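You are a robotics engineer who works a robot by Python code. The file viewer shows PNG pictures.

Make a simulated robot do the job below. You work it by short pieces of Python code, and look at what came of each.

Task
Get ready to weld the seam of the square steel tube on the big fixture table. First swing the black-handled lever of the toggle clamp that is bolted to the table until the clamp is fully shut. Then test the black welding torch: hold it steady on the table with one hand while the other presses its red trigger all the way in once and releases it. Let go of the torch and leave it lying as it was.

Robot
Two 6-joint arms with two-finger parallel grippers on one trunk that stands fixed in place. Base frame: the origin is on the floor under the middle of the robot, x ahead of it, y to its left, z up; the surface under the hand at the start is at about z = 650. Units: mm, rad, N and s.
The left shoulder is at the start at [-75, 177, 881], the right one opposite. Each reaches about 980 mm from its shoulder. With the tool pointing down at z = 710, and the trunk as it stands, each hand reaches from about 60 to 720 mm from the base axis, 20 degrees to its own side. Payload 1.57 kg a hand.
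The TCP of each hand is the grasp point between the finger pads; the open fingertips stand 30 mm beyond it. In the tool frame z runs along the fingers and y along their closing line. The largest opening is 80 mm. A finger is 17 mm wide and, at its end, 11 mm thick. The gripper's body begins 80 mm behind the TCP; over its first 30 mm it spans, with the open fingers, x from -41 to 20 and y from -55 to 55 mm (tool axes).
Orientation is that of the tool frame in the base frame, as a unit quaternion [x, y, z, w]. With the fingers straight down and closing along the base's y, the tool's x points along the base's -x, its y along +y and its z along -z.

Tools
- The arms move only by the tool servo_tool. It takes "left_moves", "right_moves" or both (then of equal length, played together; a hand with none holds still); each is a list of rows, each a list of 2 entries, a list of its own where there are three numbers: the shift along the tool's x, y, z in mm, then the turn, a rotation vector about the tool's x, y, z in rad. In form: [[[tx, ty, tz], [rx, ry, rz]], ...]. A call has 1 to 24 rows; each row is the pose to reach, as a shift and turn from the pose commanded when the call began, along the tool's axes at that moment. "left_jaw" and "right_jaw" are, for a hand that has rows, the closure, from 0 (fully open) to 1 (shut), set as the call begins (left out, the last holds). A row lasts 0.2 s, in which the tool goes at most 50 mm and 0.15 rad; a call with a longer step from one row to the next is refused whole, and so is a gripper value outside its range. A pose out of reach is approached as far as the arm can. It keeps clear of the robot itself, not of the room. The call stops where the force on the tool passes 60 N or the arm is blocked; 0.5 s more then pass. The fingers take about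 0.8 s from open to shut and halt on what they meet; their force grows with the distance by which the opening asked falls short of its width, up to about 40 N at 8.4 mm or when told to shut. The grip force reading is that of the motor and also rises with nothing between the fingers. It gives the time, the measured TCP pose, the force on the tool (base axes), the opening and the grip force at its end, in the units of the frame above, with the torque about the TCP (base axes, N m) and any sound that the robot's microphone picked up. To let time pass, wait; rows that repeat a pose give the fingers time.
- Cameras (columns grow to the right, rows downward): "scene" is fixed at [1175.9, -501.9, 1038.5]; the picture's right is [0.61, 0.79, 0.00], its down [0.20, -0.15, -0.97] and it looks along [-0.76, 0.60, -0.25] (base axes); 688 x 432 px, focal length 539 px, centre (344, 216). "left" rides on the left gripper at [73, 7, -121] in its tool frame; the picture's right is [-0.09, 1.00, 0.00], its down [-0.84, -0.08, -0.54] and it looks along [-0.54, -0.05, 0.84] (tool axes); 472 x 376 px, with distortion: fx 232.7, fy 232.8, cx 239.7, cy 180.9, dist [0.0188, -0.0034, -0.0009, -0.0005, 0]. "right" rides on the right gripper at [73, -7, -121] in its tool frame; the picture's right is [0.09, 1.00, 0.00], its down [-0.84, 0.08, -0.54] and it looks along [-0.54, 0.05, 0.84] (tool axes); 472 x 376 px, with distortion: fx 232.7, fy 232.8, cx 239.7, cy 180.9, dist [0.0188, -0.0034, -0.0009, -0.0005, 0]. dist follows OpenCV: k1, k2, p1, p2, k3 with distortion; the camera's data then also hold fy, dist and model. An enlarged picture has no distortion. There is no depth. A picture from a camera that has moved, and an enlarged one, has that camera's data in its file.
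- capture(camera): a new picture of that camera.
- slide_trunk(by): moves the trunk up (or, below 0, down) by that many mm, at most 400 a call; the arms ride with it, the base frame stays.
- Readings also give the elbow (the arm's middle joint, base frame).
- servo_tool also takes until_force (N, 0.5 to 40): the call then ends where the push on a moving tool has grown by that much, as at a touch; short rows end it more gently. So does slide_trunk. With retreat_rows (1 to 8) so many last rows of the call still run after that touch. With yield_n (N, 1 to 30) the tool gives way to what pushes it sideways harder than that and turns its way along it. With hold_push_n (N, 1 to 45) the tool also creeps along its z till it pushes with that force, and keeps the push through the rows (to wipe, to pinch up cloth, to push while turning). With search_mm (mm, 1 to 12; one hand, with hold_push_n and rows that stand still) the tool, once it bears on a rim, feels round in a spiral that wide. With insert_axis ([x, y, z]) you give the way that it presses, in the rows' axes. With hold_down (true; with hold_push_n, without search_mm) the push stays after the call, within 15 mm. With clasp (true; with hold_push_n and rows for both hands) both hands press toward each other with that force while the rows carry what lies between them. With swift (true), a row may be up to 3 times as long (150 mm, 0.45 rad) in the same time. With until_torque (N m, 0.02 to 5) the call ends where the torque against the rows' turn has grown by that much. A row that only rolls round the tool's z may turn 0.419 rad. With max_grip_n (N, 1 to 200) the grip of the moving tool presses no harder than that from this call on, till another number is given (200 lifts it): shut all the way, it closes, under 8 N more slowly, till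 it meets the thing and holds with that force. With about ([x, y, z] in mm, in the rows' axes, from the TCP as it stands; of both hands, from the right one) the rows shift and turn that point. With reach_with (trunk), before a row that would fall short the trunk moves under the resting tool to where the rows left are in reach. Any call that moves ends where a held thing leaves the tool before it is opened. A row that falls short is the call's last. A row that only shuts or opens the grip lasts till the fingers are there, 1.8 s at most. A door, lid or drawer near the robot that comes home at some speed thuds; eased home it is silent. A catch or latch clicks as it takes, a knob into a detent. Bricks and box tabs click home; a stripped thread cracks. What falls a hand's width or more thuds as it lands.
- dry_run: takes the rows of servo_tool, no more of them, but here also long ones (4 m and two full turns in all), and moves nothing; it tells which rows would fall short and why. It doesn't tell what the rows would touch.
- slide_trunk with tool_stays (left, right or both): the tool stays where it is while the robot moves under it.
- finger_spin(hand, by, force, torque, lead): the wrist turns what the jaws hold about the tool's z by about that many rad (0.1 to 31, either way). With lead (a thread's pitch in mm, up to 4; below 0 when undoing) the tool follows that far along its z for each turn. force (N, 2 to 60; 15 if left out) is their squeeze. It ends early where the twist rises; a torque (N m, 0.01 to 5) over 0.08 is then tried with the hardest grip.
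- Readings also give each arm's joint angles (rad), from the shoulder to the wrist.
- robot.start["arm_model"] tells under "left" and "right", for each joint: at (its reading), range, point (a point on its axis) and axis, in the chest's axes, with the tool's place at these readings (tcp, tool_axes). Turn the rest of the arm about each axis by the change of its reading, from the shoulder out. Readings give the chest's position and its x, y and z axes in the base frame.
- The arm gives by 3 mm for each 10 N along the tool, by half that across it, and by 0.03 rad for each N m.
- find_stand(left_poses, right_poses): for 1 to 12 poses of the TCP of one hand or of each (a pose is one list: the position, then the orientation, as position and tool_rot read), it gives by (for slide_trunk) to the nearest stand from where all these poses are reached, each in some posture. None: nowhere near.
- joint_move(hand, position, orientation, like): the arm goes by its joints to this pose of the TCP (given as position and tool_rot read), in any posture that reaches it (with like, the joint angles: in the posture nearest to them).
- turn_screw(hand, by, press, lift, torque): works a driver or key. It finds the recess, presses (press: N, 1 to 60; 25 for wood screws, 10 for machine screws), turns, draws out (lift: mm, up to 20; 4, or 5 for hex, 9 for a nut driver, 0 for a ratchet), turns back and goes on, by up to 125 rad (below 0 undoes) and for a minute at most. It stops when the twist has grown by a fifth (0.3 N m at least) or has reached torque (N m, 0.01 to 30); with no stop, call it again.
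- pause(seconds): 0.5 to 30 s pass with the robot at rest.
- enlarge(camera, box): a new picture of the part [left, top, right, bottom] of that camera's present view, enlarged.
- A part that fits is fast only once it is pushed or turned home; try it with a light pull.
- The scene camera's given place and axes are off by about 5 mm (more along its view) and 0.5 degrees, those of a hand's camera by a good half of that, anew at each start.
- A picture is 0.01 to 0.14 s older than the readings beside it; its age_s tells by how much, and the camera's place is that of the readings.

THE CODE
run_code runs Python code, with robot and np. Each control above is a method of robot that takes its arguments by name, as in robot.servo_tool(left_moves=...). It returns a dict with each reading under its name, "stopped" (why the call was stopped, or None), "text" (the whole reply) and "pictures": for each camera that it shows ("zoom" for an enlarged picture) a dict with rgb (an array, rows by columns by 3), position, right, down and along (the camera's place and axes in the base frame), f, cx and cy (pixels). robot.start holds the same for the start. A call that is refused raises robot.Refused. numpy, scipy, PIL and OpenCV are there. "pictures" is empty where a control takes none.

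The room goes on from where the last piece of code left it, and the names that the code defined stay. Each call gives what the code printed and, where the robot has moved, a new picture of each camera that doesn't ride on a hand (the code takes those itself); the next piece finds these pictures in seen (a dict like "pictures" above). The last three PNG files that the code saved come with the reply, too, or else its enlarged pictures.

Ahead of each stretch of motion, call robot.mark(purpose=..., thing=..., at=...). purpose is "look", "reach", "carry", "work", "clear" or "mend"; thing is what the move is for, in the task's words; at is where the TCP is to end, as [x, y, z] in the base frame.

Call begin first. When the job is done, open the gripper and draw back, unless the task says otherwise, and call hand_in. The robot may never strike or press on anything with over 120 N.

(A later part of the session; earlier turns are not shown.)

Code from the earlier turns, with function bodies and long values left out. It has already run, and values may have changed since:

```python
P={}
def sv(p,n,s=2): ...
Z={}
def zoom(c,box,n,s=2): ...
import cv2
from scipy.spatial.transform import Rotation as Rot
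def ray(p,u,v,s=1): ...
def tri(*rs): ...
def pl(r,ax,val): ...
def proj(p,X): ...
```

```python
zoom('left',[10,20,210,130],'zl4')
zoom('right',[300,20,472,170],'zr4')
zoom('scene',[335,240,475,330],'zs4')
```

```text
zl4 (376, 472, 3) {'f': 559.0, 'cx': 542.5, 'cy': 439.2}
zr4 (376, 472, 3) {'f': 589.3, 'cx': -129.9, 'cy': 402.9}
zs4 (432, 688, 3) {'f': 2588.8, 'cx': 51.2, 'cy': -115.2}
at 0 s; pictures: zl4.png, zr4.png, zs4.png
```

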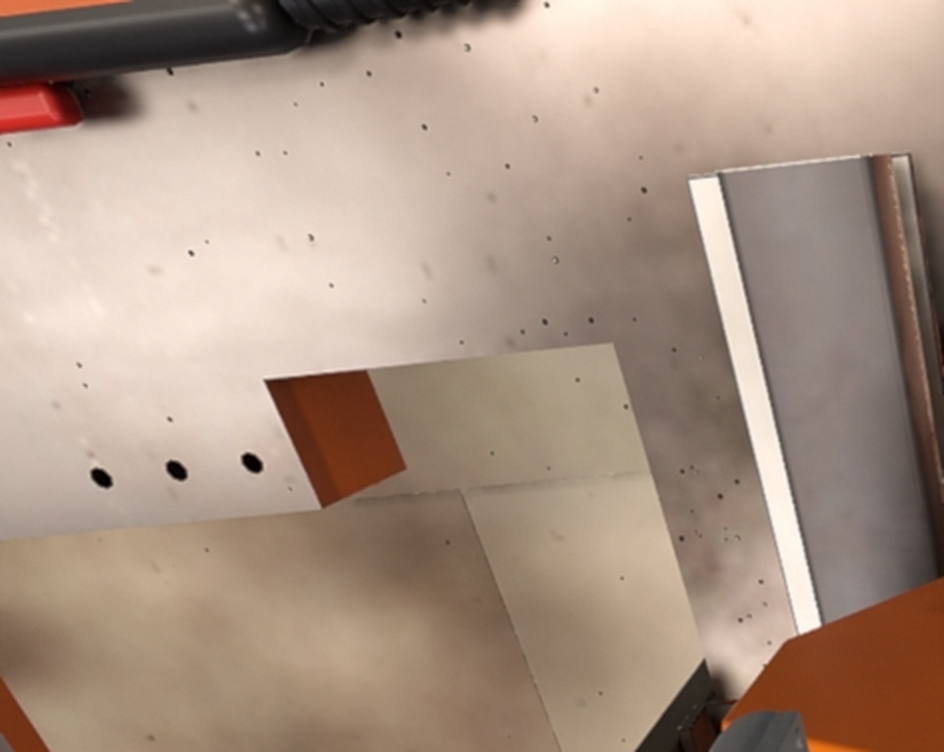

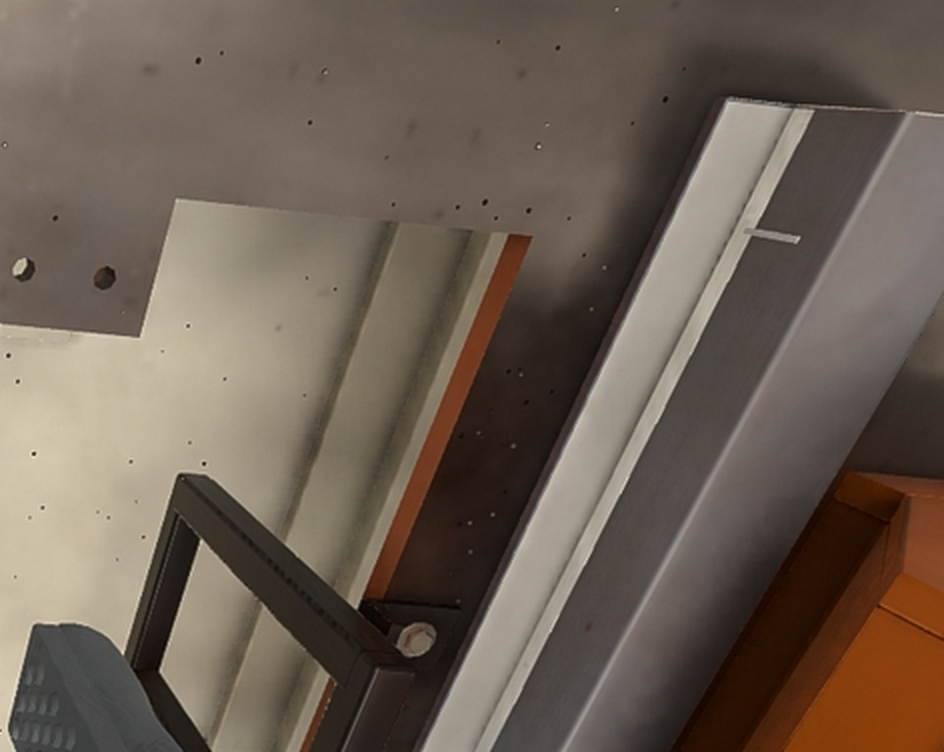

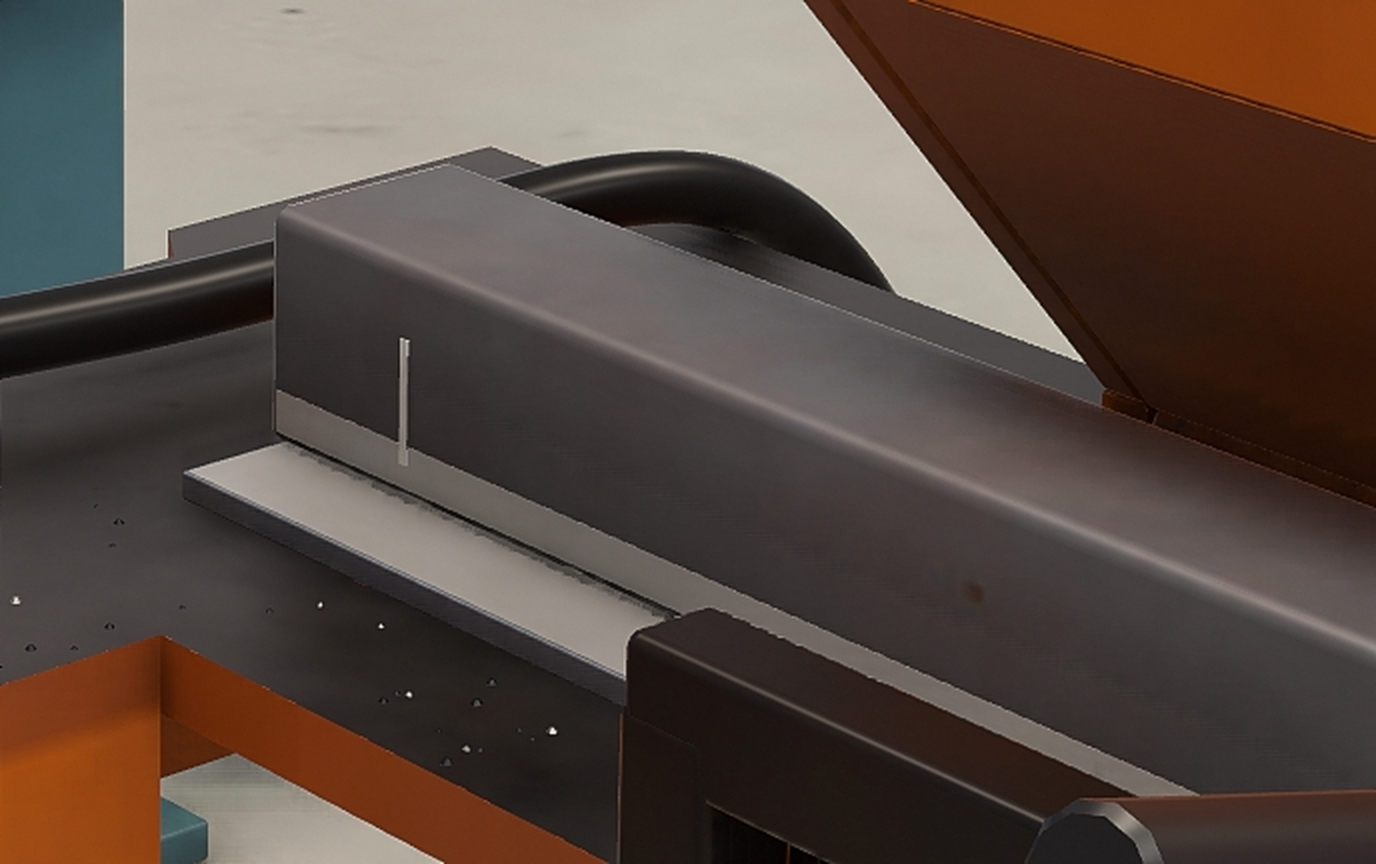

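```python
from scipy.optimize import least_squares
def ray(p,u,v,s=1):
    u/=s;v/=s
    f=p['f'];fy=p.get('fy',f)
    if 'dist' in p:
        K=np.array([[f,0,p['cx']],[0,fy,p['cy']],[0,0,1]])
        x,y=cv2.undistortPoints(np.array([[[u,v]]],float),K,np.array(p['dist']))[0,0]
    else: x=(u-p['cx'])/f;y=(v-p['cy'])/fy
    d=x*np.array(p['right'])+y*np.array(p['down'])+np.array(p['along'])
    return np.array(p['position'],float),d/np.linalg.norm(d)
def corr(p,c):
    R=np.array([p['right'],p['down'],p['along']]).T
    q=dict(p);q['position']=np.array(p['position'])+R@c[:3]
    R2=R@Rot.from_rotvec(c[3:6]).as_matrix()
    q['right'],q['down'],q['along']=R2.T
    return q
cam={'zc':'scene','zt':'scene','zl':'left','zc2':'scene','zc3':'scene','zr':'right','zl2':'left','zl3':'left','zr3':'right','zfr':'scene','zfl':'scene','zh':'scene','zl4':'left','zr4':'right','zs4':'scene'}
obs={
'h1':[('zh',223,521,2),('zr3',524,457,2),('zl4',101,477,2)],
'h2':[('zh',401,461,2),('zr3',608,465,2),('zl4',177,470,2)],
'h3':[('zh',571,405,2),('zr3',693,474,2),('zl4',252,463,2)],
'c1':[('zh',737,415,2),('zr3',730,536,2),('zl4',324,509,2)],
'c2':[('zh',580,311,2),('zr3',767,392,2),('zl4',264,380,2)],
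'c3':[('zh',1219,107,2),('zr4',532,236,2),('zl4',612,343,2)],
'h4':[('zt',36,408,1),('zr3',74,281,2)],
'h5':[('zt',111,384,1),('zr3',167,291,2)],
'h6':[('zt',183,361,1),('zr3',259,301,2)],
'h7':[('zt',212,392,1),('zr3',252,408,2)],
'h8':[('zt',234.5,285,1),('zr3',415,112,2)],
'h9':[('zt',296.5,266.5,1),('zr3',512,122,2)],
'plate':[('zs4',186,472,2),('zr4',727,99,2),('zl4',689,179,2)],
'end':[('zc2',133,388,2),('zr',233,392,2)],
'y1':[('zc2',710,244,2),('zl2',113,494,2)],
'y2':[('zc2',904,320,2),('zl2',175,652,2)],
}
S=robot.start
def tp(side,v,st=S): return np.array(st[side+'_position'])+Rot.from_quat(st[side+'_tool_rot']).apply(v)
fing=[('zfr','right',1,40,1048,634),('zfr','right',-1,40,1107,640),('zfr','right',-1,-40,380,672),('zfl','left',1,40,781,640),('zfl','left',-1,40,860,644),('zfl','left',-1,-40,503,670)]
def BA(verbose=True):
    global C,PT,zt
    names=list(obs)
    X0=[tri(*[ray(Z[n],u,v,s) for n,u,v,s in obs[k]])[0] for k in names]
    def res(x):
        C={'scene':x[0:6],'left':x[6:12],'right':x[12:18]};zt=x[18];w=x[19];X=x[20:].reshape(-1,3)
        r=list(x[0:6]/[4,4,7,.007,.007,.007])+list(x[6:12]/[2,2,3,.004,.004,.004])+list(x[12:18]/[2,2,3,.004,.004,.004])+[(zt-650)/4,(w-8)/1]
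        for k,Xk in zip(names,X):
            for n,u,v,s in obs[k]:
                p=corr(Z[n],C[cam[n]]); r+=list((proj(p,Xk)-[u/s,v/s])/p['f']/(0.0005 if cam[n]=='scene' else 0.0012))
            if k[0] in'hc': r.append((Xk[2]-zt)/0.3)
        for n,sd,sx,y,u,v in fing:
            p=corr(Z[n],C['scene']); r+=list((proj(p,tp(sd,[sx*w,y,30]))-[u/2,v/2])/p['f']/0.001)
        return np.array(r)
    x0=np.concatenate([np.zeros(18),[650,8],np.ravel(X0)])
    s=least_squares(res,x0,x_scale=np.array([1,1,1,.002,.002,.002]*3+[1]*(len(x0)-18)))
    x=s.x;C={'scene':x[0:6],'left':x[6:12],'right':x[12:18]};zt=x[18];PT=dict(zip(names,x[20:].reshape(-1,3)))
    print(C,zt,x[19],'cost',s.cost,len(s.fun)-len(x)); 
    if verbose: print(s.fun); print(PT)
BA()
def R_(n,u,v,s=2): return ray(corr(Z[n],C[cam[n]]),u,v,s)
```

```text
{'scene': array([-4.296, -2.537, -4.377,  0.007, -0.005,  0.004]), 'left': array([ 1.024, -0.089,  0.012, -0.   ,  0.002,  0.001]), 'right': array([ 0.509,  0.133,  5.02 , -0.001,  0.   ,  0.001])} 647.6569841156561 7.68849592849118 cost 8.983286253113198 54
[-1.074 -0.634 -0.625  1.038 -0.7    0.584  0.512 -0.044  0.004 -0.066  0.584  0.153  0.255  0.067  1.673 -0.366  0.032  0.327 -0.586 -0.312 -0.315 -0.273
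 -0.099 -0.227  0.44   0.307 -0.03  -0.21   0.113  0.407  0.244 -0.146 -0.012 -0.052 -0.085 -0.076 -0.26   0.111  0.295 -0.23   0.106  0.878  0.031 -0.15
  0.014 -0.867 -0.295 -0.167 -0.003 -0.109 -0.009  0.154 -0.05  -0.093 -0.084 -0.681 -0.193 -0.042  0.003  0.596  0.275  0.    -0.431 -0.108  0.533  0.198
 -0.066  0.051  0.022 -0.055 -0.031  0.017  0.21   0.208 -0.165 -0.189  0.158 -0.198  0.074  0.297  0.075  0.041  0.22  -0.003 -0.228 -0.101  0.014  0.039
  0.025 -0.03  -0.026  0.018  0.373  0.073 -0.01  -0.067 -0.251 -0.08   0.072 -0.065 -0.136 -0.139 -0.006  0.002  0.008  0.008 -0.082  0.029  0.124  0.125
 -0.665  0.2   -1.107  0.213  1.281 -0.097  0.425 -0.061 -0.625  0.126  0.969 -0.069]
{'h1': array([ 492.756, -169.04 ,  647.648]), 'h2': array([ 492.81 , -136.865,  647.641]), 'h3': array([ 492.92 , -104.733,  647.689]), 'c1': array([513.23 , -84.725, 647.607]), 'c2': array([463.468, -84.873, 647.632]), 'c3': array([463.414,  55.38 , 647.657]), 'h4': array([ 451.731, -335.142,  647.637]), 'h5': array([ 451.695, -303.113,  647.662]), 'h6': array([ 451.7  , -270.945,  647.704]), 'h7': array([ 485.726, -270.969,  647.669]), 'h8': array([ 393.832, -223.708,  647.661]), 'h9': array([ 393.556, -191.505,  647.663]), 'plate': array([413.514, 101.489, 653.319]), 'end': array([809.958, -81.777, 769.658]), 'y1': array([797.423,  26.814, 748.714]), 'y2': array([822.183,  26.985, 748.935])}
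at 0 s; pictures: none, as the robot has not moved
```

```python
for uv in [(252,461),(726,713),(1053,512),(163,451),(762,770),(922,672)]:
    print('base bottom',uv,pl(R_('zc3',*uv),2,zt))
for uv in [(252,422),(728,668),(1055,473),(586,554),(864,398),(467,492),(447,484)]:
    print('base top',uv,pl(R_('zc3',*uv),2,zt+5))
xc=809.9
print('handle pivot A',pl(R_('zc2',1156,697),0,xc+14.3))
print('link pin B',pl(R_('zc2',960,463),0,xc+14.3), pl(R_('zl2',237,350),0,xc-14.3))
print('link pin C',pl(R_('zc2',1078,273),0,xc+10.5), pl(R_('zl2',459,453),0,xc-10.5))
print('yoke corners',[pl(R_('zc2',*uv),0,xc+12.4) for uv in [(904,320),(851,426),(1130,766),(1189,668)]])
print('stem',[pl(R_('zc2',*uv),0,xc+5) for uv in [(832,338),(802,402)]])
print('grip top/bottom at near end',[pl(R_('zc2',*uv),0,xc) for uv in [(670,253),(690,460),(140,268),(165,498),(680,356)]])
print('cheek',[pl(R_('zc2',*uv),0,xc+9) for uv in [(1036,410),(1180,588),(1175,640),(997,430)]])
print('arm end',[pl(R_('zc2',*uv),0,xc-5) for uv in [(832,512)]])
print('arm tip nut',tri(R_('zc',421,52,1),R_('zl',234,273,1)))
print('pad',tri(R_('zc',449,60,1),R_('zl',282,256,1)))
# tube
print('tube',[pl(R_('zc',*uv,1),2,zt) for uv in [(611,416)]],[pl(R_('zc',*uv,1),2,zt+5.7) for uv in [(611,408),(636,386)]])
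Z['s']=P['scene'];cam['s']='scene';Z['l']=P['left'];cam['l']='left';Z['r']=P['right'];cam['r']='right'
print('orange corner',tri(R_('s',828,405),R_('l',325,300)))
print('orange top',tri(R_('s',934,297),R_('l',543,346)))
print('rail corner',tri(R_('zs4',632,633),R_('zr4',368,668)), tri(R_('zc2',716,500),R_('zl2',338,168)),tri(R_('zc2',618,542),R_('zl2',192,175)))
print('trigger',tri(R_('zh',262,60),R_('zl3',222,262),R_('zr3',828,82)),tri(R_('zh',62,106),R_('zr3',703,70)))
```

```text
base bottom (252, 461) [777.749  31.241 647.657]
base bottom (726, 713) [841.5    31.156 647.657]
base bottom (1053, 512) [841.299  94.628 647.657]
base bottom (163, 451) [769.963  24.813 647.657]
base bottom (762, 770) [850.042  25.166 647.657]
base bottom (922, 672) [850.21   54.672 647.657]
base top (252, 422) [777.497  31.116 652.657]
base top (728, 668) [840.936  31.712 652.657]
base top (1055, 473) [841.165  94.469 652.657]
base top (586, 554) [818.062  38.346 652.657]
base top (864, 398) [818.401  91.469 652.657]
base top (467, 492) [802.057  38.403 652.657]
base top (447, 484) [799.623  37.995 652.657]
handle pivot A [824.2    78.806 687.586]
link pin B [824.2    36.382 730.073] [795.6    36.041 729.926]
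link pin C [820.4    61.976 743.43 ] [799.4    63.405 744.198]
yoke corners [array([822.3  ,  26.832, 748.998]), array([822.3  ,  18.664, 739.199]), array([822.3  ,  77.866, 678.373]), array([822.3  ,  88.3  , 687.181])]
stem [array([814.9  ,  24.984, 744.653]), array([814.9  ,  20.394, 738.562])]
grip top/bottom at near end [array([809.9  ,   2.32 , 759.311]), array([809.9  ,   8.271, 733.581]), array([809.9  , -81.53 , 782.121]), array([809.9  , -76.34 , 756.163]), array([809.9  ,   5.267, 746.601])]
cheek [array([818.9  ,  58.397, 727.443]), array([818.9  ,  90.615, 695.101]), array([818.9  ,  90.546, 688.52 ]), array([818.9  ,  51.152, 727.277])]
arm end [array([804.9  ,  42.162, 714.568])]
arm tip nut (array([810.344,  81.224, 807.233]), [0.6, 0.6])
pad (array([812.44 , 102.528, 798.327]), [1.4, 1.4])
tube [array([914.923, 101.951, 647.657])] [array([915.527,  99.447, 653.357]), array([914.025, 127.006, 653.357])]
orange corner (array([542.808, 129.52 , 843.058]), [1.0, 1.0])
orange top (array([541.677, 262.567, 923.761]), [0.4, 0.4])
rail corner (array([621.465,  24.643, 709.185]), [1.1, 1.1]) (array([788.612,  43.912, 708.916]), [0.1, 0.1]) (array([788.037,  27.081, 708.902]), [0.2, 0.2])
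trigger (array([376.757, -98.794, 669.291]), [0.4, 0.5, 0.6]) (array([ 376.972, -138.366,  670.651]), [0.3, 0.3])
at 0 s; pictures: none, as the robot has not moved
```

```python
from scipy.spatial.transform import Slerp
def chest(st): return np.array(st['chest position']),np.array(st['chest axes']).T
L1,L2,L3,L4=343.2,316.75,100.05,220.0
T0=Rot.from_matrix(np.array([[0,0,-1],[0,1,0],[1,0,0]]).T)
def fk(side,q,st=S,full=False):
    sg=1 if side=='left' else -1
    Ry=Rot.from_rotvec([0,0,sg*q[0]])
    sh=np.array([30,sg*176.6,0]);el=sh+Ry.apply([L1*np.sin(q[1]),0,L1*np.cos(q[1])])
    w0=el+Ry.apply([L2*np.sin(q[3]),0,L2*np.cos(q[3])]);w=w0+Ry.apply([L3,0,0])
    R=Ry*Rot.from_rotvec([-sg*q[4],0,0])*Rot.from_rotvec([0,q[5],0])*Rot.from_rotvec([-sg*q[6],0,0])*T0
    p=w+R.apply([0,0,L4]);c,A=chest(st);RA=Rot.from_matrix(A)
    if full: return [c+RA.apply(x) for x in (sh,el,w0,w,p)]
    return c+RA.apply(p),RA*R
def ik(side,p,R,q0,st=S):
    def r(x):
        q=[x[0],x[1],0,*x[2:]];pp,RR=fk(side,q,st);return np.r_[pp-p,300*(RR*R.inv()).as_rotvec()]
    s=least_squares(r,np.delete(np.array(q0,float),2));return np.insert(s.x,2,0),np.abs(s.fun).max()
for sd in('left','right'):
    p,R=fk(sd,S[sd+'_joint angles']);print(p,R.as_quat(),S[sd+'_position'])
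A=np.array([810,79,687.6]);hd=np.array([0,-np.cos(np.radians(15)),np.sin(np.radians(15))])
G=PT['end']-24*hd   # point on the handle's axis
th=np.radians(36)
tz=np.array([np.cos(th),0,0])-np.sin(th)*hd; ty=np.array([0,hd[2],-hd[1]]); tx=np.cross(ty,tz)
Rg=Rot.from_matrix(np.array([tx,ty,tz]).T); pg=G-5*tz
print(G,pg,tx,ty,tz)
def arc(a,p=None,R=None):
    p=pg if p is None else p; R=Rg if R is None else R
    Q=Rot.from_rotvec([-np.radians(a),0,0]);return A+Q.apply(p-A),Q*R
q=np.array([0,1,0,2,1.5,.6,0])
ppre=pg-65*tz
q,e=ik('right',ppre,Rg,q);qpre=q;print('pre',ppre,q,e)
for a in range(0,61,10):
    p,R=arc(a);q,e=ik('right',p,R,q);print(a,p,q,round(e,2),fk('right',q,full=True)[3])
def rows(p0,R0,poses):
    return [[list(map(float,R0.inv().apply(p-p0))),list(map(float,(R0.inv()*R).as_rotvec()))] for p,R in poses]
def pose(st,sd): return np.array(st[sd+'_position']),Rot.from_quat(st[sd+'_tool_rot'])
p0,R0=pose(S,'right')
d=robot.dry_run(right_moves=rows(p0,R0,[(ppre,Rg),(pg,Rg)]+[arc(a) for a in range(10,61,10)]));print(d['text'])
```

```text
[ 493.501  232.831 1000.893] [-0.  1. -0. -0.] [493.3, 233.7, 1000.1]
[ 501.468 -250.24  1030.835] [ 0.001  1.    -0.001  0.   ] [501.4, -249.7, 1030.1]
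[809.958 -58.595 763.446] [805.913 -61.434 764.207] [-0.588  0.781 -0.209] [0.    0.259 0.966] [ 0.809  0.568 -0.152]
pre [753.327 -98.338 774.095] [ 0.071  0.929  0.     2.069  1.583  0.675 -0.335] 3.410605131648481e-13
0 [805.913 -61.434 764.207] [ 0.013  1.096  0.     1.9    1.584  0.617 -0.336] 0.0 [ 627.929 -186.34   797.675]
10 [805.913 -45.998 787.429] [-0.02   1.012  0.     1.838  1.404  0.551 -0.326] 0.0 [ 627.929 -163.195  842.079]
20 [805.913 -26.764 807.618] [-0.064  0.952  0.     1.768  1.183  0.478 -0.268] 0.0 [ 627.929 -132.691  881.789]
30 [805.913  -4.316 824.16 ] [-0.119  0.917  0.     1.692  0.89   0.41  -0.132] 0.0 [627.929 -95.754 915.598]
40 [805.913  20.663 836.553] [-0.181  0.913  0.     1.613  0.501  0.368  0.104] 0.0 [627.929 -53.508 942.48 ]
50 [805.913  47.415 844.42 ] [-0.247  0.943  0.     1.527  0.059  0.375  0.398] 0.0 [627.929  -7.235 961.618]
60 [805.913  75.126 847.523] [-0.315  1.02   0.     1.424 -0.326  0.436  0.638] 0.0 [627.929  41.658 972.429]
every row is in reach
at 0 s; pictures: scene
```

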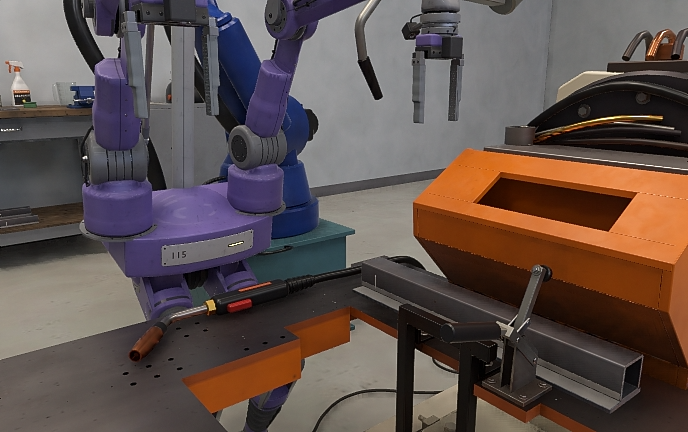

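```python
def ease(n):
    t=np.arange(1,n+1)/n; return 0.35*t+0.65*(3*t*t-2*t**3)
def steps(p0,R0,poses):
    L=[(p0,R0)]+list(poses);return max(np.linalg.norm(b[0]-a[0]) for a,b in zip(L,L[1:])),max((a[1].inv()*b[1]).magnitude() for a,b in zip(L,L[1:]))
def bez(pts,s):
    pts=[np.array(p,float) for p in pts]
    while len(pts)>1: pts=[a*(1-s)+b*s for a,b in zip(pts,pts[1:])]
    return pts[0]
def path(pts,Ra,Rb,n):
    sl=Slerp([0,1],Rot.concatenate([Ra,Rb]));return [(bez(pts,s),sl(min(s,1))) for s in ease(n)]
W=path([p0,ppre-90*tz+[0,0,40],ppre],R0,Rg,16)
print(steps(p0,R0,W))
q=S['right_joint angles']
for p,R in W:
    q,e=ik('right',p,R,q);print(p,q,round(e,2))
print(robot.dry_run(right_moves=rows(p0,R0,W))['text'])
```

```text
(np.float64(35.68294732580521), 0.12969744208636436)
[ 511.761 -243.891 1018.422] [ 0.147  0.367  0.     1.103  0.066  1.359 -0.138] 0.0
[ 526.532 -235.579 1001.86 ] [ 0.149  0.379  0.     1.153  0.123  1.333 -0.126] 0.0
[ 544.72  -225.287  981.62 ] [ 0.152  0.395  0.     1.217  0.196  1.298 -0.114] 0.0
[ 565.328 -213.545  958.913] [ 0.155  0.415  0.     1.291  0.282  1.257 -0.103] 0.0
[ 587.394 -200.863  934.901] [ 0.157  0.44   0.     1.374  0.379  1.209 -0.093] 0.0
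[ 610.026 -187.72   910.646] [ 0.158  0.47   0.     1.463  0.485  1.157 -0.087] 0.0
[ 632.433 -174.549  887.073] [ 0.157  0.508  0.     1.554  0.598  1.101 -0.085] 0.0
[ 653.939 -161.728  864.942] [ 0.153  0.551  0.     1.645  0.716  1.042 -0.089] 0.0
[ 673.999 -149.576  844.834] [ 0.147  0.601  0.     1.733  0.838  0.981 -0.099] 0.0
[ 692.198 -138.35   827.144] [ 0.139  0.655  0.     1.813  0.961  0.921 -0.117] 0.0
[ 708.252 -128.25   812.086] [ 0.128  0.711  0.     1.885  1.085  0.862 -0.143] 0.0
[ 721.995 -119.417  799.71 ] [ 0.115  0.767  0.     1.945  1.207  0.809 -0.178] 0.0
[ 733.358 -111.951  789.928] [ 0.102  0.82   0.     1.993  1.323  0.761 -0.218] 0.0
[ 742.342 -105.916  782.556] [ 0.089  0.866  0.     2.029  1.43   0.723 -0.262] 0.0
[ 748.988 -101.362  777.354] [ 0.079  0.903  0.     2.054  1.519  0.694 -0.303] 0.0
[753.327 -98.338 774.095] [ 0.071  0.929  0.     2.069  1.583  0.675 -0.335] 0.0
every row is in reach
at 0 s; pictures: scene
```

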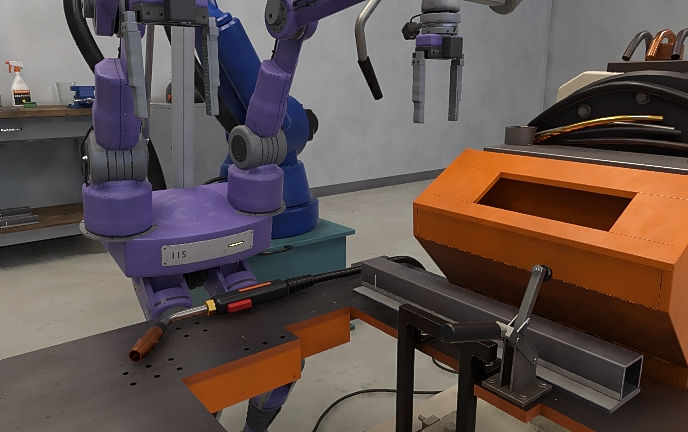

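```python
cmd={'left':pose(S,'left'),'right':pose(S,'right')}
def go(right=None,left=None,quiet=False,**kw):
    global st
    a={}
    if right: a['right_moves']=rows(*cmd['right'],right)
    if left: a['left_moves']=rows(*cmd['left'],left)
    st=robot.servo_tool(**a,**kw)
    for sd,w in(('right',right),('left',left)):
        if w: cmd[sd]=w[-1] if not st['stopped'] else pose(st,sd)
    if not quiet: print(st['text'])
    return st
robot.mark(purpose='reach',thing='black-handled lever of the toggle clamp',at=[float(x) for x in pg])
go(right=W,right_jaw=0.25)
print(cmd['right'][0],cmd['right'][1].as_quat())
def cap(c,n):
    p=robot.capture(camera=c)['pictures'][c];Z[n]=p;cam[n]=c;sv(p,n+'.png');return p
cap('right','r1')
print(proj(corr(Z['r1'],C['right']),PT['end'])*2,proj(corr(Z['r1'],C['right']),[795.6,36.2,730])*2)
```

```text
time: 3.6
left_position: [493.4, 233.7, 1000.0]
left_tool_rot: [-0.001, 1.0, 0.0, -0.001]
left_force: [0.5, -0.2, -0.2]
left_wrist_torque: [0.0, -0.02, 0.01]
left_grip_width: 79.9
left_grasp_force: 0.1
left_joint angles: [0.115, 0.293, 0.0, 1.197, 0.023, 1.375, -0.117]
left_elbow: [87.6, 188.9, 1184.2]
right_position: [752.5, -97.3, 775.5]
right_tool_rot: [0.275, 0.707, 0.543, 0.36]
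right_force: [-0.7, 0.6, 0.4]
right_wrist_torque: [-0.01, -0.02, -0.02]
right_grip_width: 60.0
right_grasp_force: 0.1
right_joint angles: [0.07, 0.927, 0.0, 2.066, 1.583, 0.677, -0.337]
right_elbow: [234.6, -196.0, 1029.6]
right joints allow a turn about the tool's z of: [3.316, -2.618]
trunk travel left (down, up): [-162.0, 166.0]
chest position: [-103.6, -0.3, 886.7]
chest axes: [[0.981, 0.0, -0.194], [0.0, 1.0, 0.0], [0.194, 0.0, 0.981]]
[753.327 -98.338 774.095] [0.276 0.707 0.542 0.36 ]
[471.611 319.298] [476.519   3.671]
at 4 s; pictures: scene, r1.png
```

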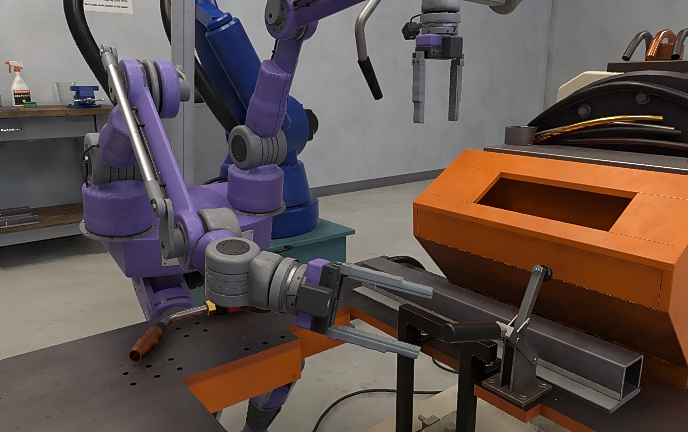

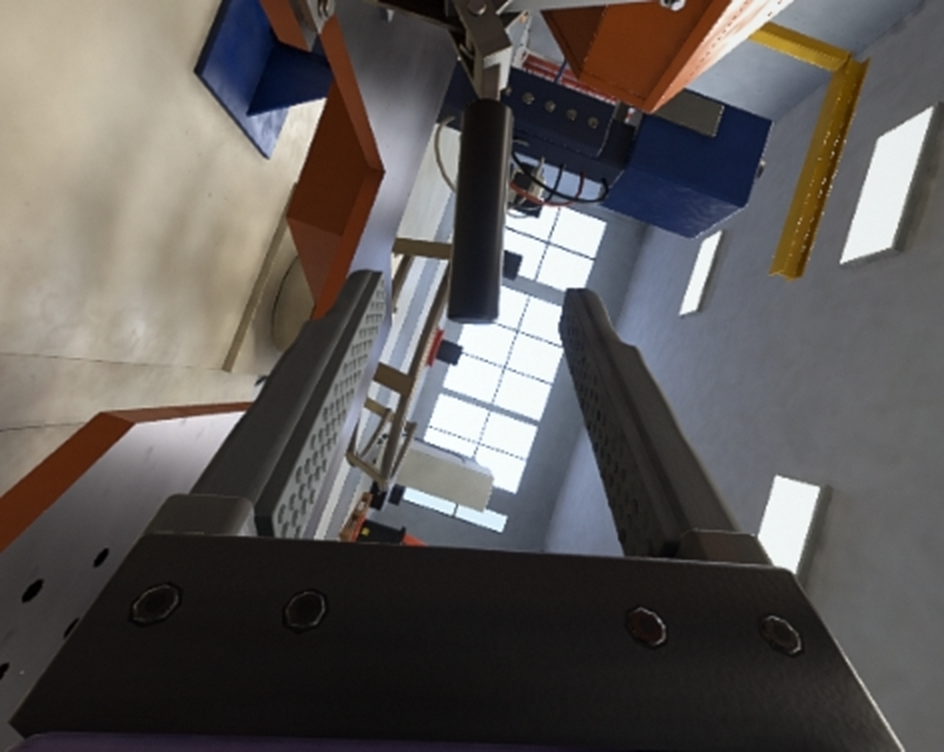

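```python
go(right=path([ppre,pg],Rg,Rg,4),quiet=True)
print(st['stopped'],st['right_position'],st['right_force'])
if not st['stopped']:
    go(right=[(pg,Rg)],right_jaw=1.0)
cap('right','r2')
zoom('scene',[400,250,600,420],'z2');cam['z2']='scene'
```

```text
None [805.2, -59.0, 764.6] [-0.6, -0.2, -0.9]
time: 5.8
left_position: [493.0, 233.8, 1000.1]
left_tool_rot: [-0.001, 1.0, 0.0, 0.0]
left_force: [-0.5, -0.2, -0.1]
left_mean force: [0.15, -0.03, 0.1]
left_wrist_torque: [0.03, 0.01, -0.02]
left_grip_width: 79.9
left_grasp_force: 0.1
left_joint angles: [0.115, 0.293, 0.0, 1.199, 0.023, 1.377, -0.117]
left_elbow: [87.6, 188.9, 1184.2]
right_position: [805.9, -56.8, 765.7]
right_tool_rot: [0.274, 0.707, 0.543, 0.36]
right_force: [0.8, 0.5, 3.8]
right_mean force: [0.5, 0.35, 1.82]
right_wrist_torque: [0.05, -0.04, -0.01]
right_grip_width: 21.5
right_grasp_force: 40.0
right_joint angles: [0.01, 1.093, 0.0, 1.899, 1.585, 0.618, -0.337]
right_elbow: [253.2, -180.2, 974.3]
right joints allow a turn about the tool's z of: [3.316, -2.618]
trunk travel left (down, up): [-162.0, 166.0]
chest position: [-103.9, -0.2, 886.7]
chest axes: [[0.9811, 0.0, -0.1936], [0.0, 1.0, -0.0001], [0.1936, 0.0001, 0.9811]]
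z2 (432, 688, 3) {'f': 1370.5, 'cx': -52.4, 'cy': -86.4}
at 6 s; pictures: scene, r2.png, z2.png
```

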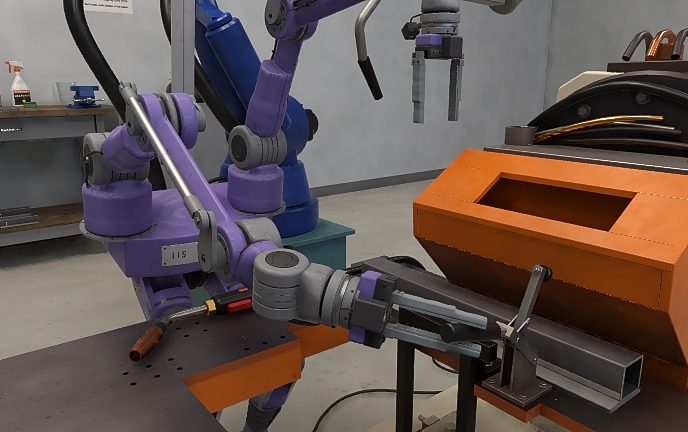

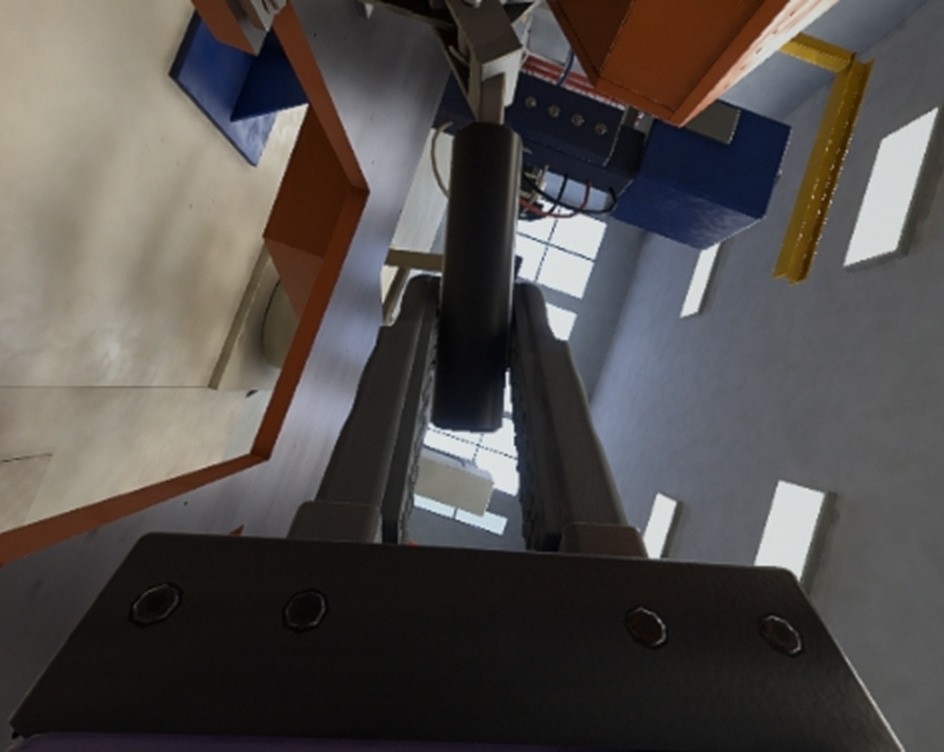

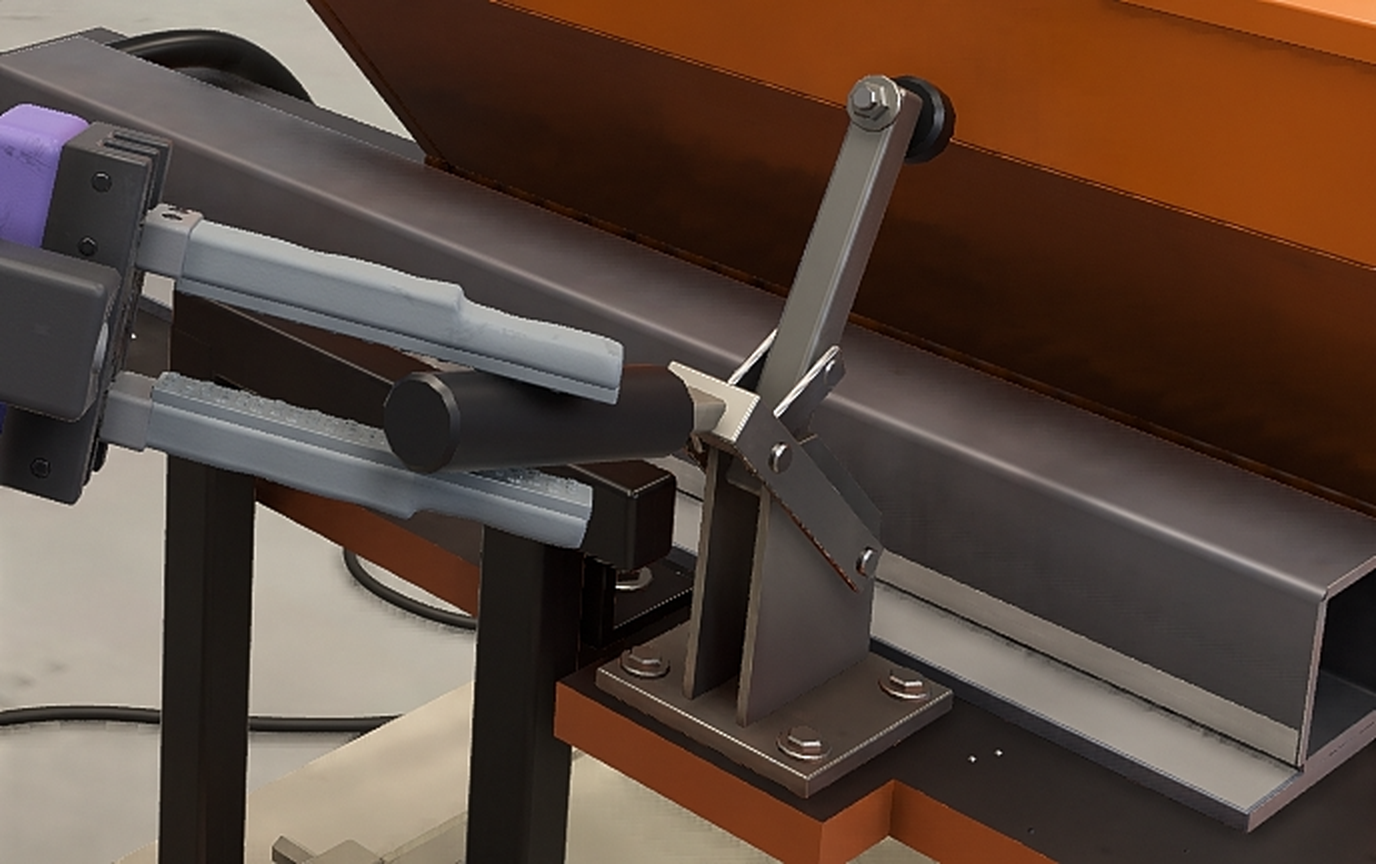

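```python
pg=np.array([805.7,-58.0,765.2]);cmd['right']=(pg,Rg)
robot.mark(purpose='work',thing='black-handled lever of the toggle clamp',at=[float(x) for x in arc(48)[0]])
def brief(sd): print(sd,'stop',st['stopped'],'pos',st[sd+'_position'],'cmd',cmd[sd][0],'F',st[sd+'_force'],st.get(sd+'_mean force'),'T',st[sd+'_wrist_torque'],'w',st[sd+'_grip_width'],st[sd+'_grasp_force'],[l for l in st['text'].split('\n') if not l.startswith(('left_','right_','chest','trunk','right j','left j'))])
go(right=[arc(36*s) for s in ease(10)],quiet=True);brief('right')
zoom('scene',[420,240,620,410],'z3');cam['z3']='scene'
```

```text
right stop None pos [804.9, 11.0, 831.1] cmd [805.7    13.777 830.906] F [-2.8, -1.0, -1.7] None T [0.12, 0.11, -0.26] w 21.7 39.9 ['time: 8.3']
z3 (432, 688, 3) {'f': 1370.5, 'cx': -103.2, 'cy': -61.0}
at 8 s; pictures: scene, z3.png
```

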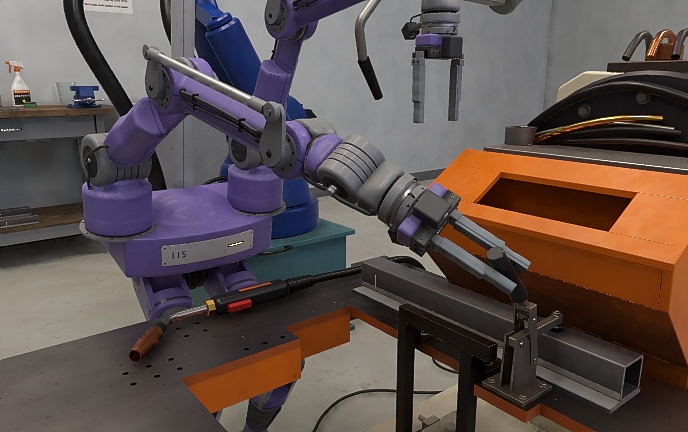

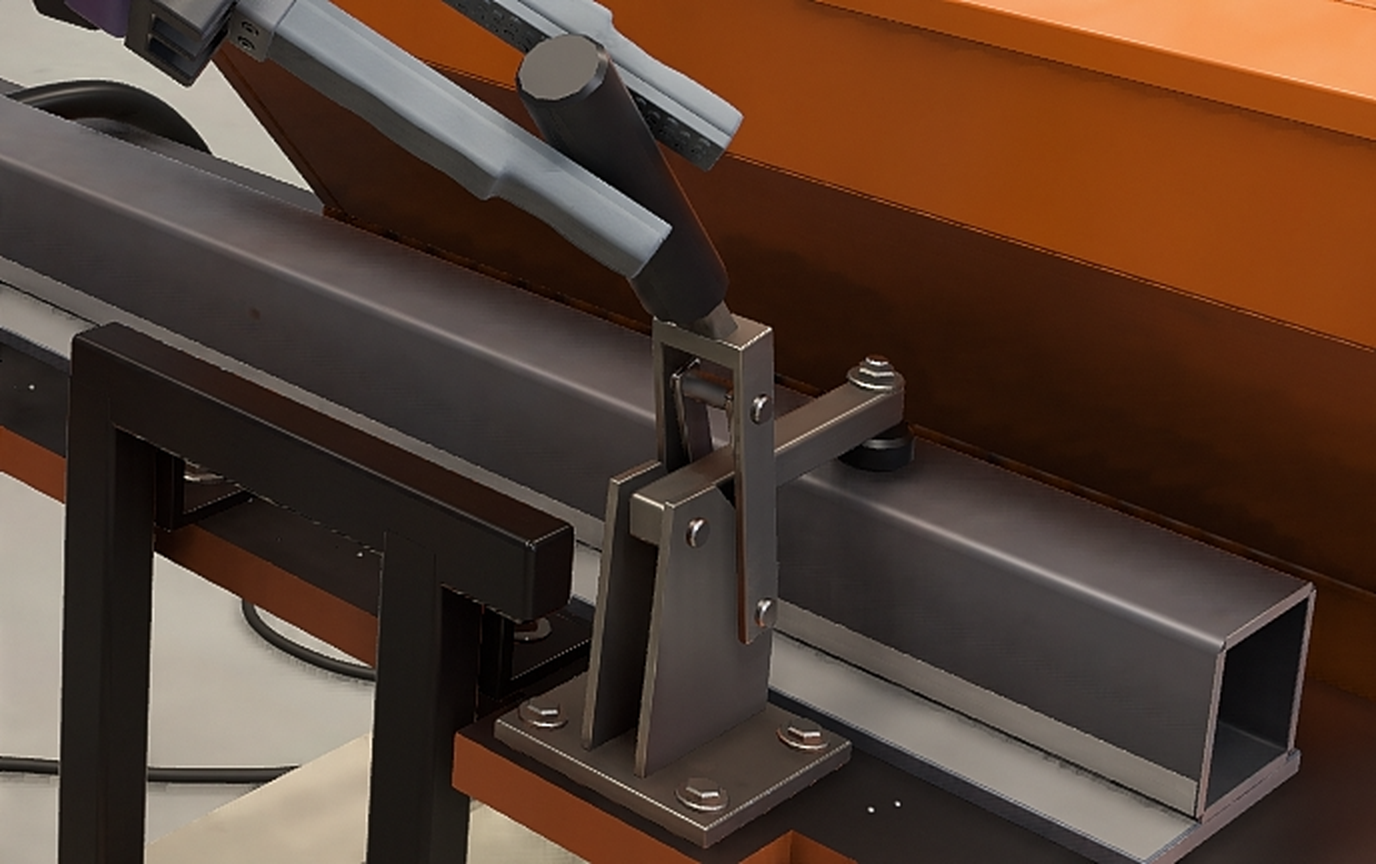

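```python
def yoke(n,a,b):
    a=pl(R_(n,*a),0,824.2);b=pl(R_(n,*b),0,824.2);print(a,b,'yoke deg from vertical',np.degrees(np.arctan2(b[1]-a[1],b[2]-a[2])))
yoke('z3',(768,613),(763,409))
def ang(p): 
    v=np.array(p)-A;w=pg-A;return np.degrees(np.arctan2(v[2],-v[1])-np.arctan2(w[2],-w[1]))
go(right=[arc(a) for a in np.arange(37.5,55.6,1.5)],until_force=25,quiet=True);brief('right');print(ang(st['right_position']))
zoom('scene',[460,280,590,380],'z4');cam['z4']='scene'
```

```text
[824.2    78.623 687.63 ] [824.2    68.163 747.35 ] yoke deg from vertical -9.933734176202883
right stop stopped in row 7 (right hand): the force on the tool changed by as much as was asked; the commanded pose now lies on the row's line, as far along as the tool got pos [805.0, 21.6, 835.7] cmd [805.   21.6 835.7] F [-3.0, -6.5, -5.1] None T [0.58, 0.1, 0.17] w 22.0 40.1 ['time: 10.2', "stopped in row 7 (right hand): the force on the tool changed by as much as was asked; the commanded pose now lies on the row's line, as far along as the tool got"]
39.28663749500176
z4 (432, 688, 3) {'f': 2329.9, 'cx': -437.9, 'cy': -276.5}
at 10 s; pictures: scene, z4.png
```

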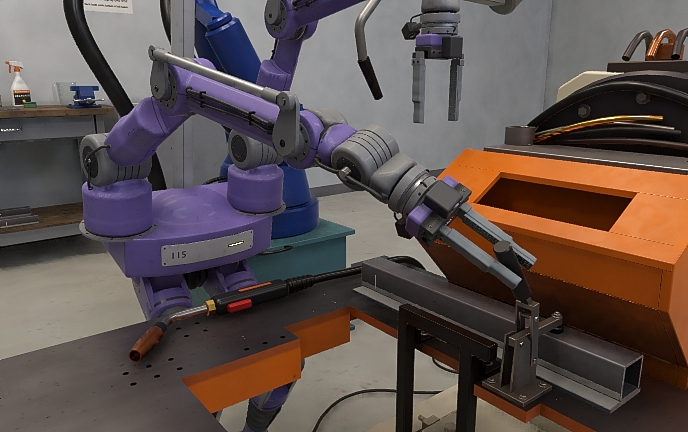

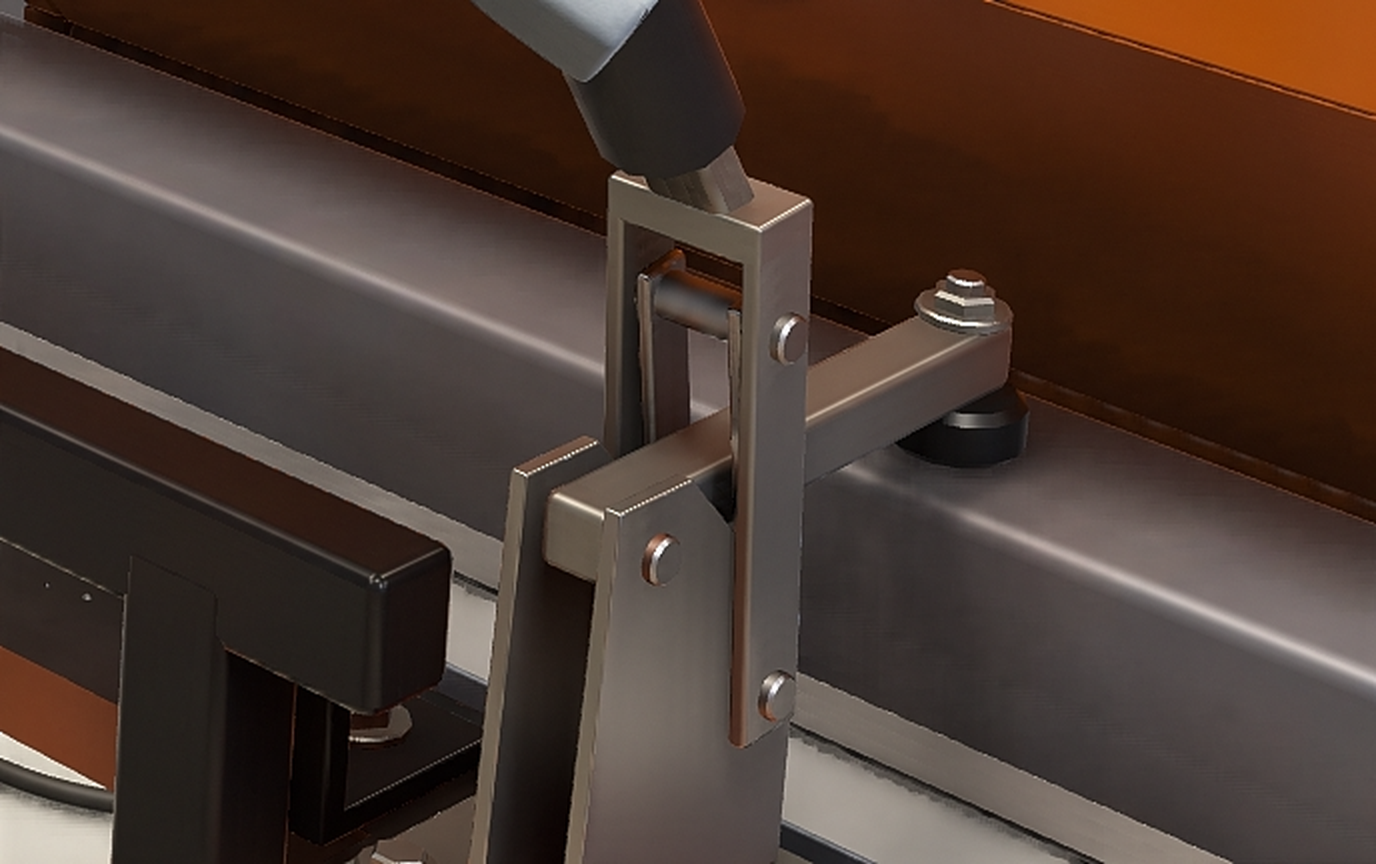

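```python
yoke('z4',(781,697),(793,339))
print((pose(st,'right')[1]*Rg.inv()).as_rotvec(degrees=True))
a0=40.0
cmd['right']=arc(a0)
go(right=[arc(a) for a in np.arange(a0+1.5,55.1,1.5)],until_force=38,quiet=True);brief('right');print(ang(st['right_position']))
zoom('scene',[460,280,590,380],'z5');cam['z5']='scene'
```

```text
[824.2    78.712 687.521] [824.2    73.4   747.546] yoke deg from vertical -5.057080657469467
[-41.574   0.816  -0.438]
right stop stopped in row 9 (right hand): the force on the tool passed its limit at 96 N (the readings are from after the stop); the commanded pose is now the measured one pos [805.0, 39.9, 840.3] cmd [805.   39.9 840.3] F [0.1, -2.2, -1.0] None T [0.43, -0.1, -0.35] w 22.9 39.9 ['time: 12.4', 'stops so far: 1, the hardest at 96 N', 'stopped in row 9 (right hand): the force on the tool passed its limit at 96 N (the readings are from after the stop); the commanded pose is now the measured one']
46.109335669957034
z5 (432, 688, 3) {'f': 2329.9, 'cx': -437.9, 'cy': -276.5}
at 12 s; hardest force stop 96 N; pictures: scene, z5.png
```

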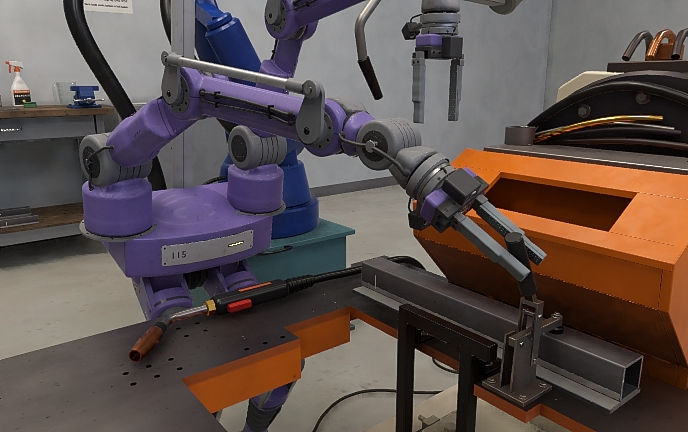

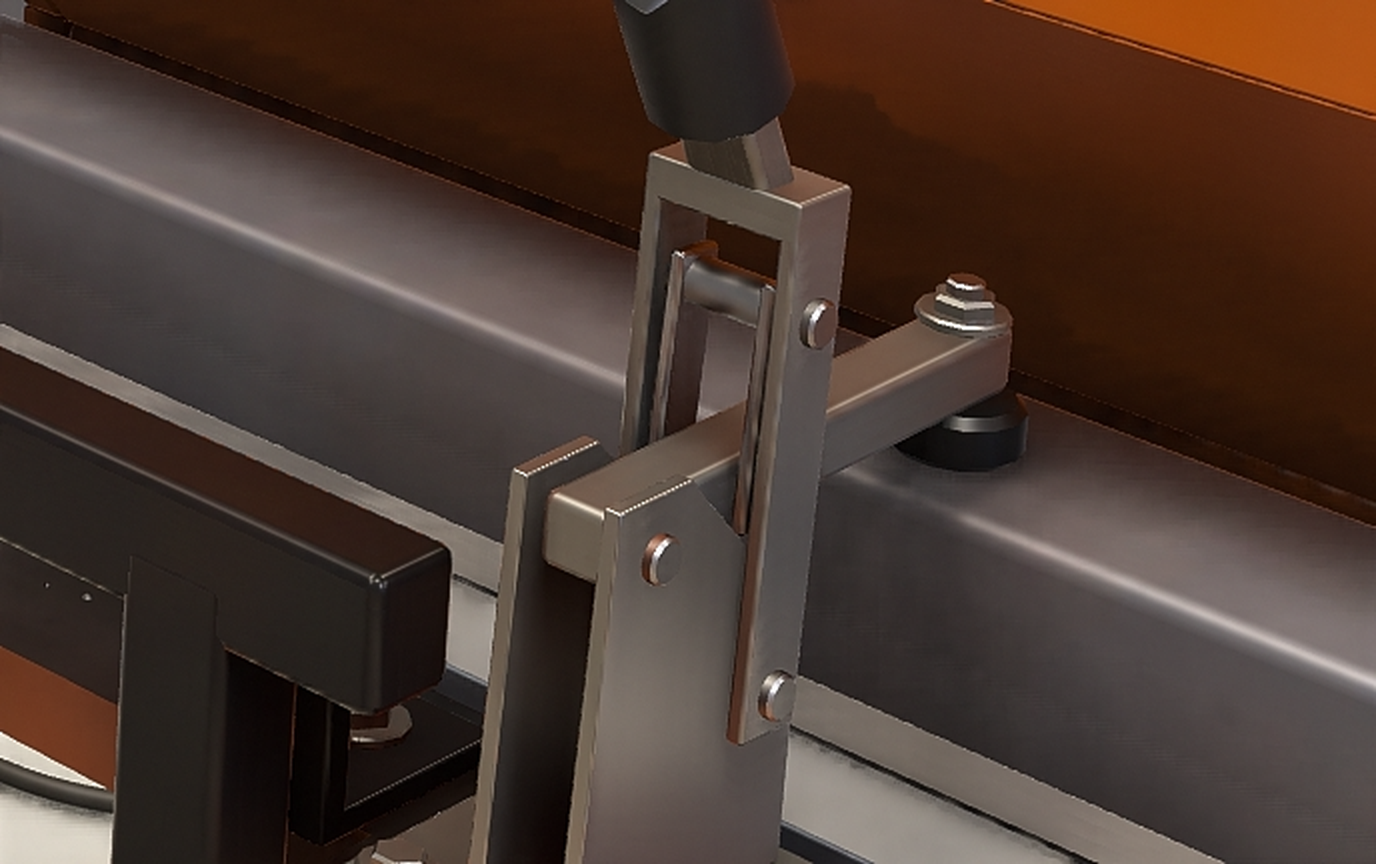

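```python
yoke('z5',(781,697),(823,324))
print((pose(st,'right')[1]*Rg.inv()).as_rotvec(degrees=True))
print('D',pl(R_('z5',667,561),0,820.5))
print(st['text'])
zoom('scene',[495,298,575,368],'z6');cam['z6']='scene'
cap('right','r3')
zoom('left',[150,190,230,270],'zl6');cam['zl6']='left'
```

```text
[824.2    78.712 687.521] [824.2    81.053 747.754] yoke deg from vertical 2.2257184601670543
[-51.074   1.108  -1.653]
D [820.5    51.406 717.304]
time: 12.4
left_position: [493.5, 233.4, 999.9]
left_tool_rot: [-0.001, 1.0, 0.0, -0.001]
left_force: [0.9, -0.2, -0.9]
left_wrist_torque: [0.03, 0.02, 0.0]
left_grip_width: 79.9
left_grasp_force: 0.0
left_joint angles: [0.115, 0.293, 0.0, 1.199, 0.023, 1.377, -0.117]
left_elbow: [87.6, 187.3, 1183.3]
right_position: [805.0, 39.9, 840.3]
right_tool_rot: [0.109, 0.871, 0.177, 0.445]
right_force: [0.1, -2.2, -1.0]
right_wrist_torque: [0.43, -0.1, -0.35]
right_grip_width: 22.9
right_grasp_force: 39.9
right_joint angles: [-0.25, 0.941, 0.0, 1.534, -0.054, 0.386, 0.508]
right_elbow: [228.5, -108.4, 1026.4]
right joints allow a turn about the tool's z of: [2.443, -3.491]
trunk travel left (down, up): [-162.0, 166.0]
chest position: [-103.3, 0.7, 886.8]
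chest axes: [[0.981, 0.0001, -0.1941], [-0.0001, 1.0, 0.0004], [0.1941, -0.0004, 0.981]]
stops so far: 1, the hardest at 96 N
stopped in row 9 (right hand): the force on the tool passed its limit at 96 N (the readings are from after the stop); the commanded pose is now the measured one
z6 (432, 688, 3) {'f': 3328.5, 'cx': -834.7, 'cy': -506.1}
zl6 (376, 472, 3) {'f': 1097.2, 'cx': 469.4, 'cy': -43.2}
at 12 s; pictures: z6.png, r3.png, zl6.png
```

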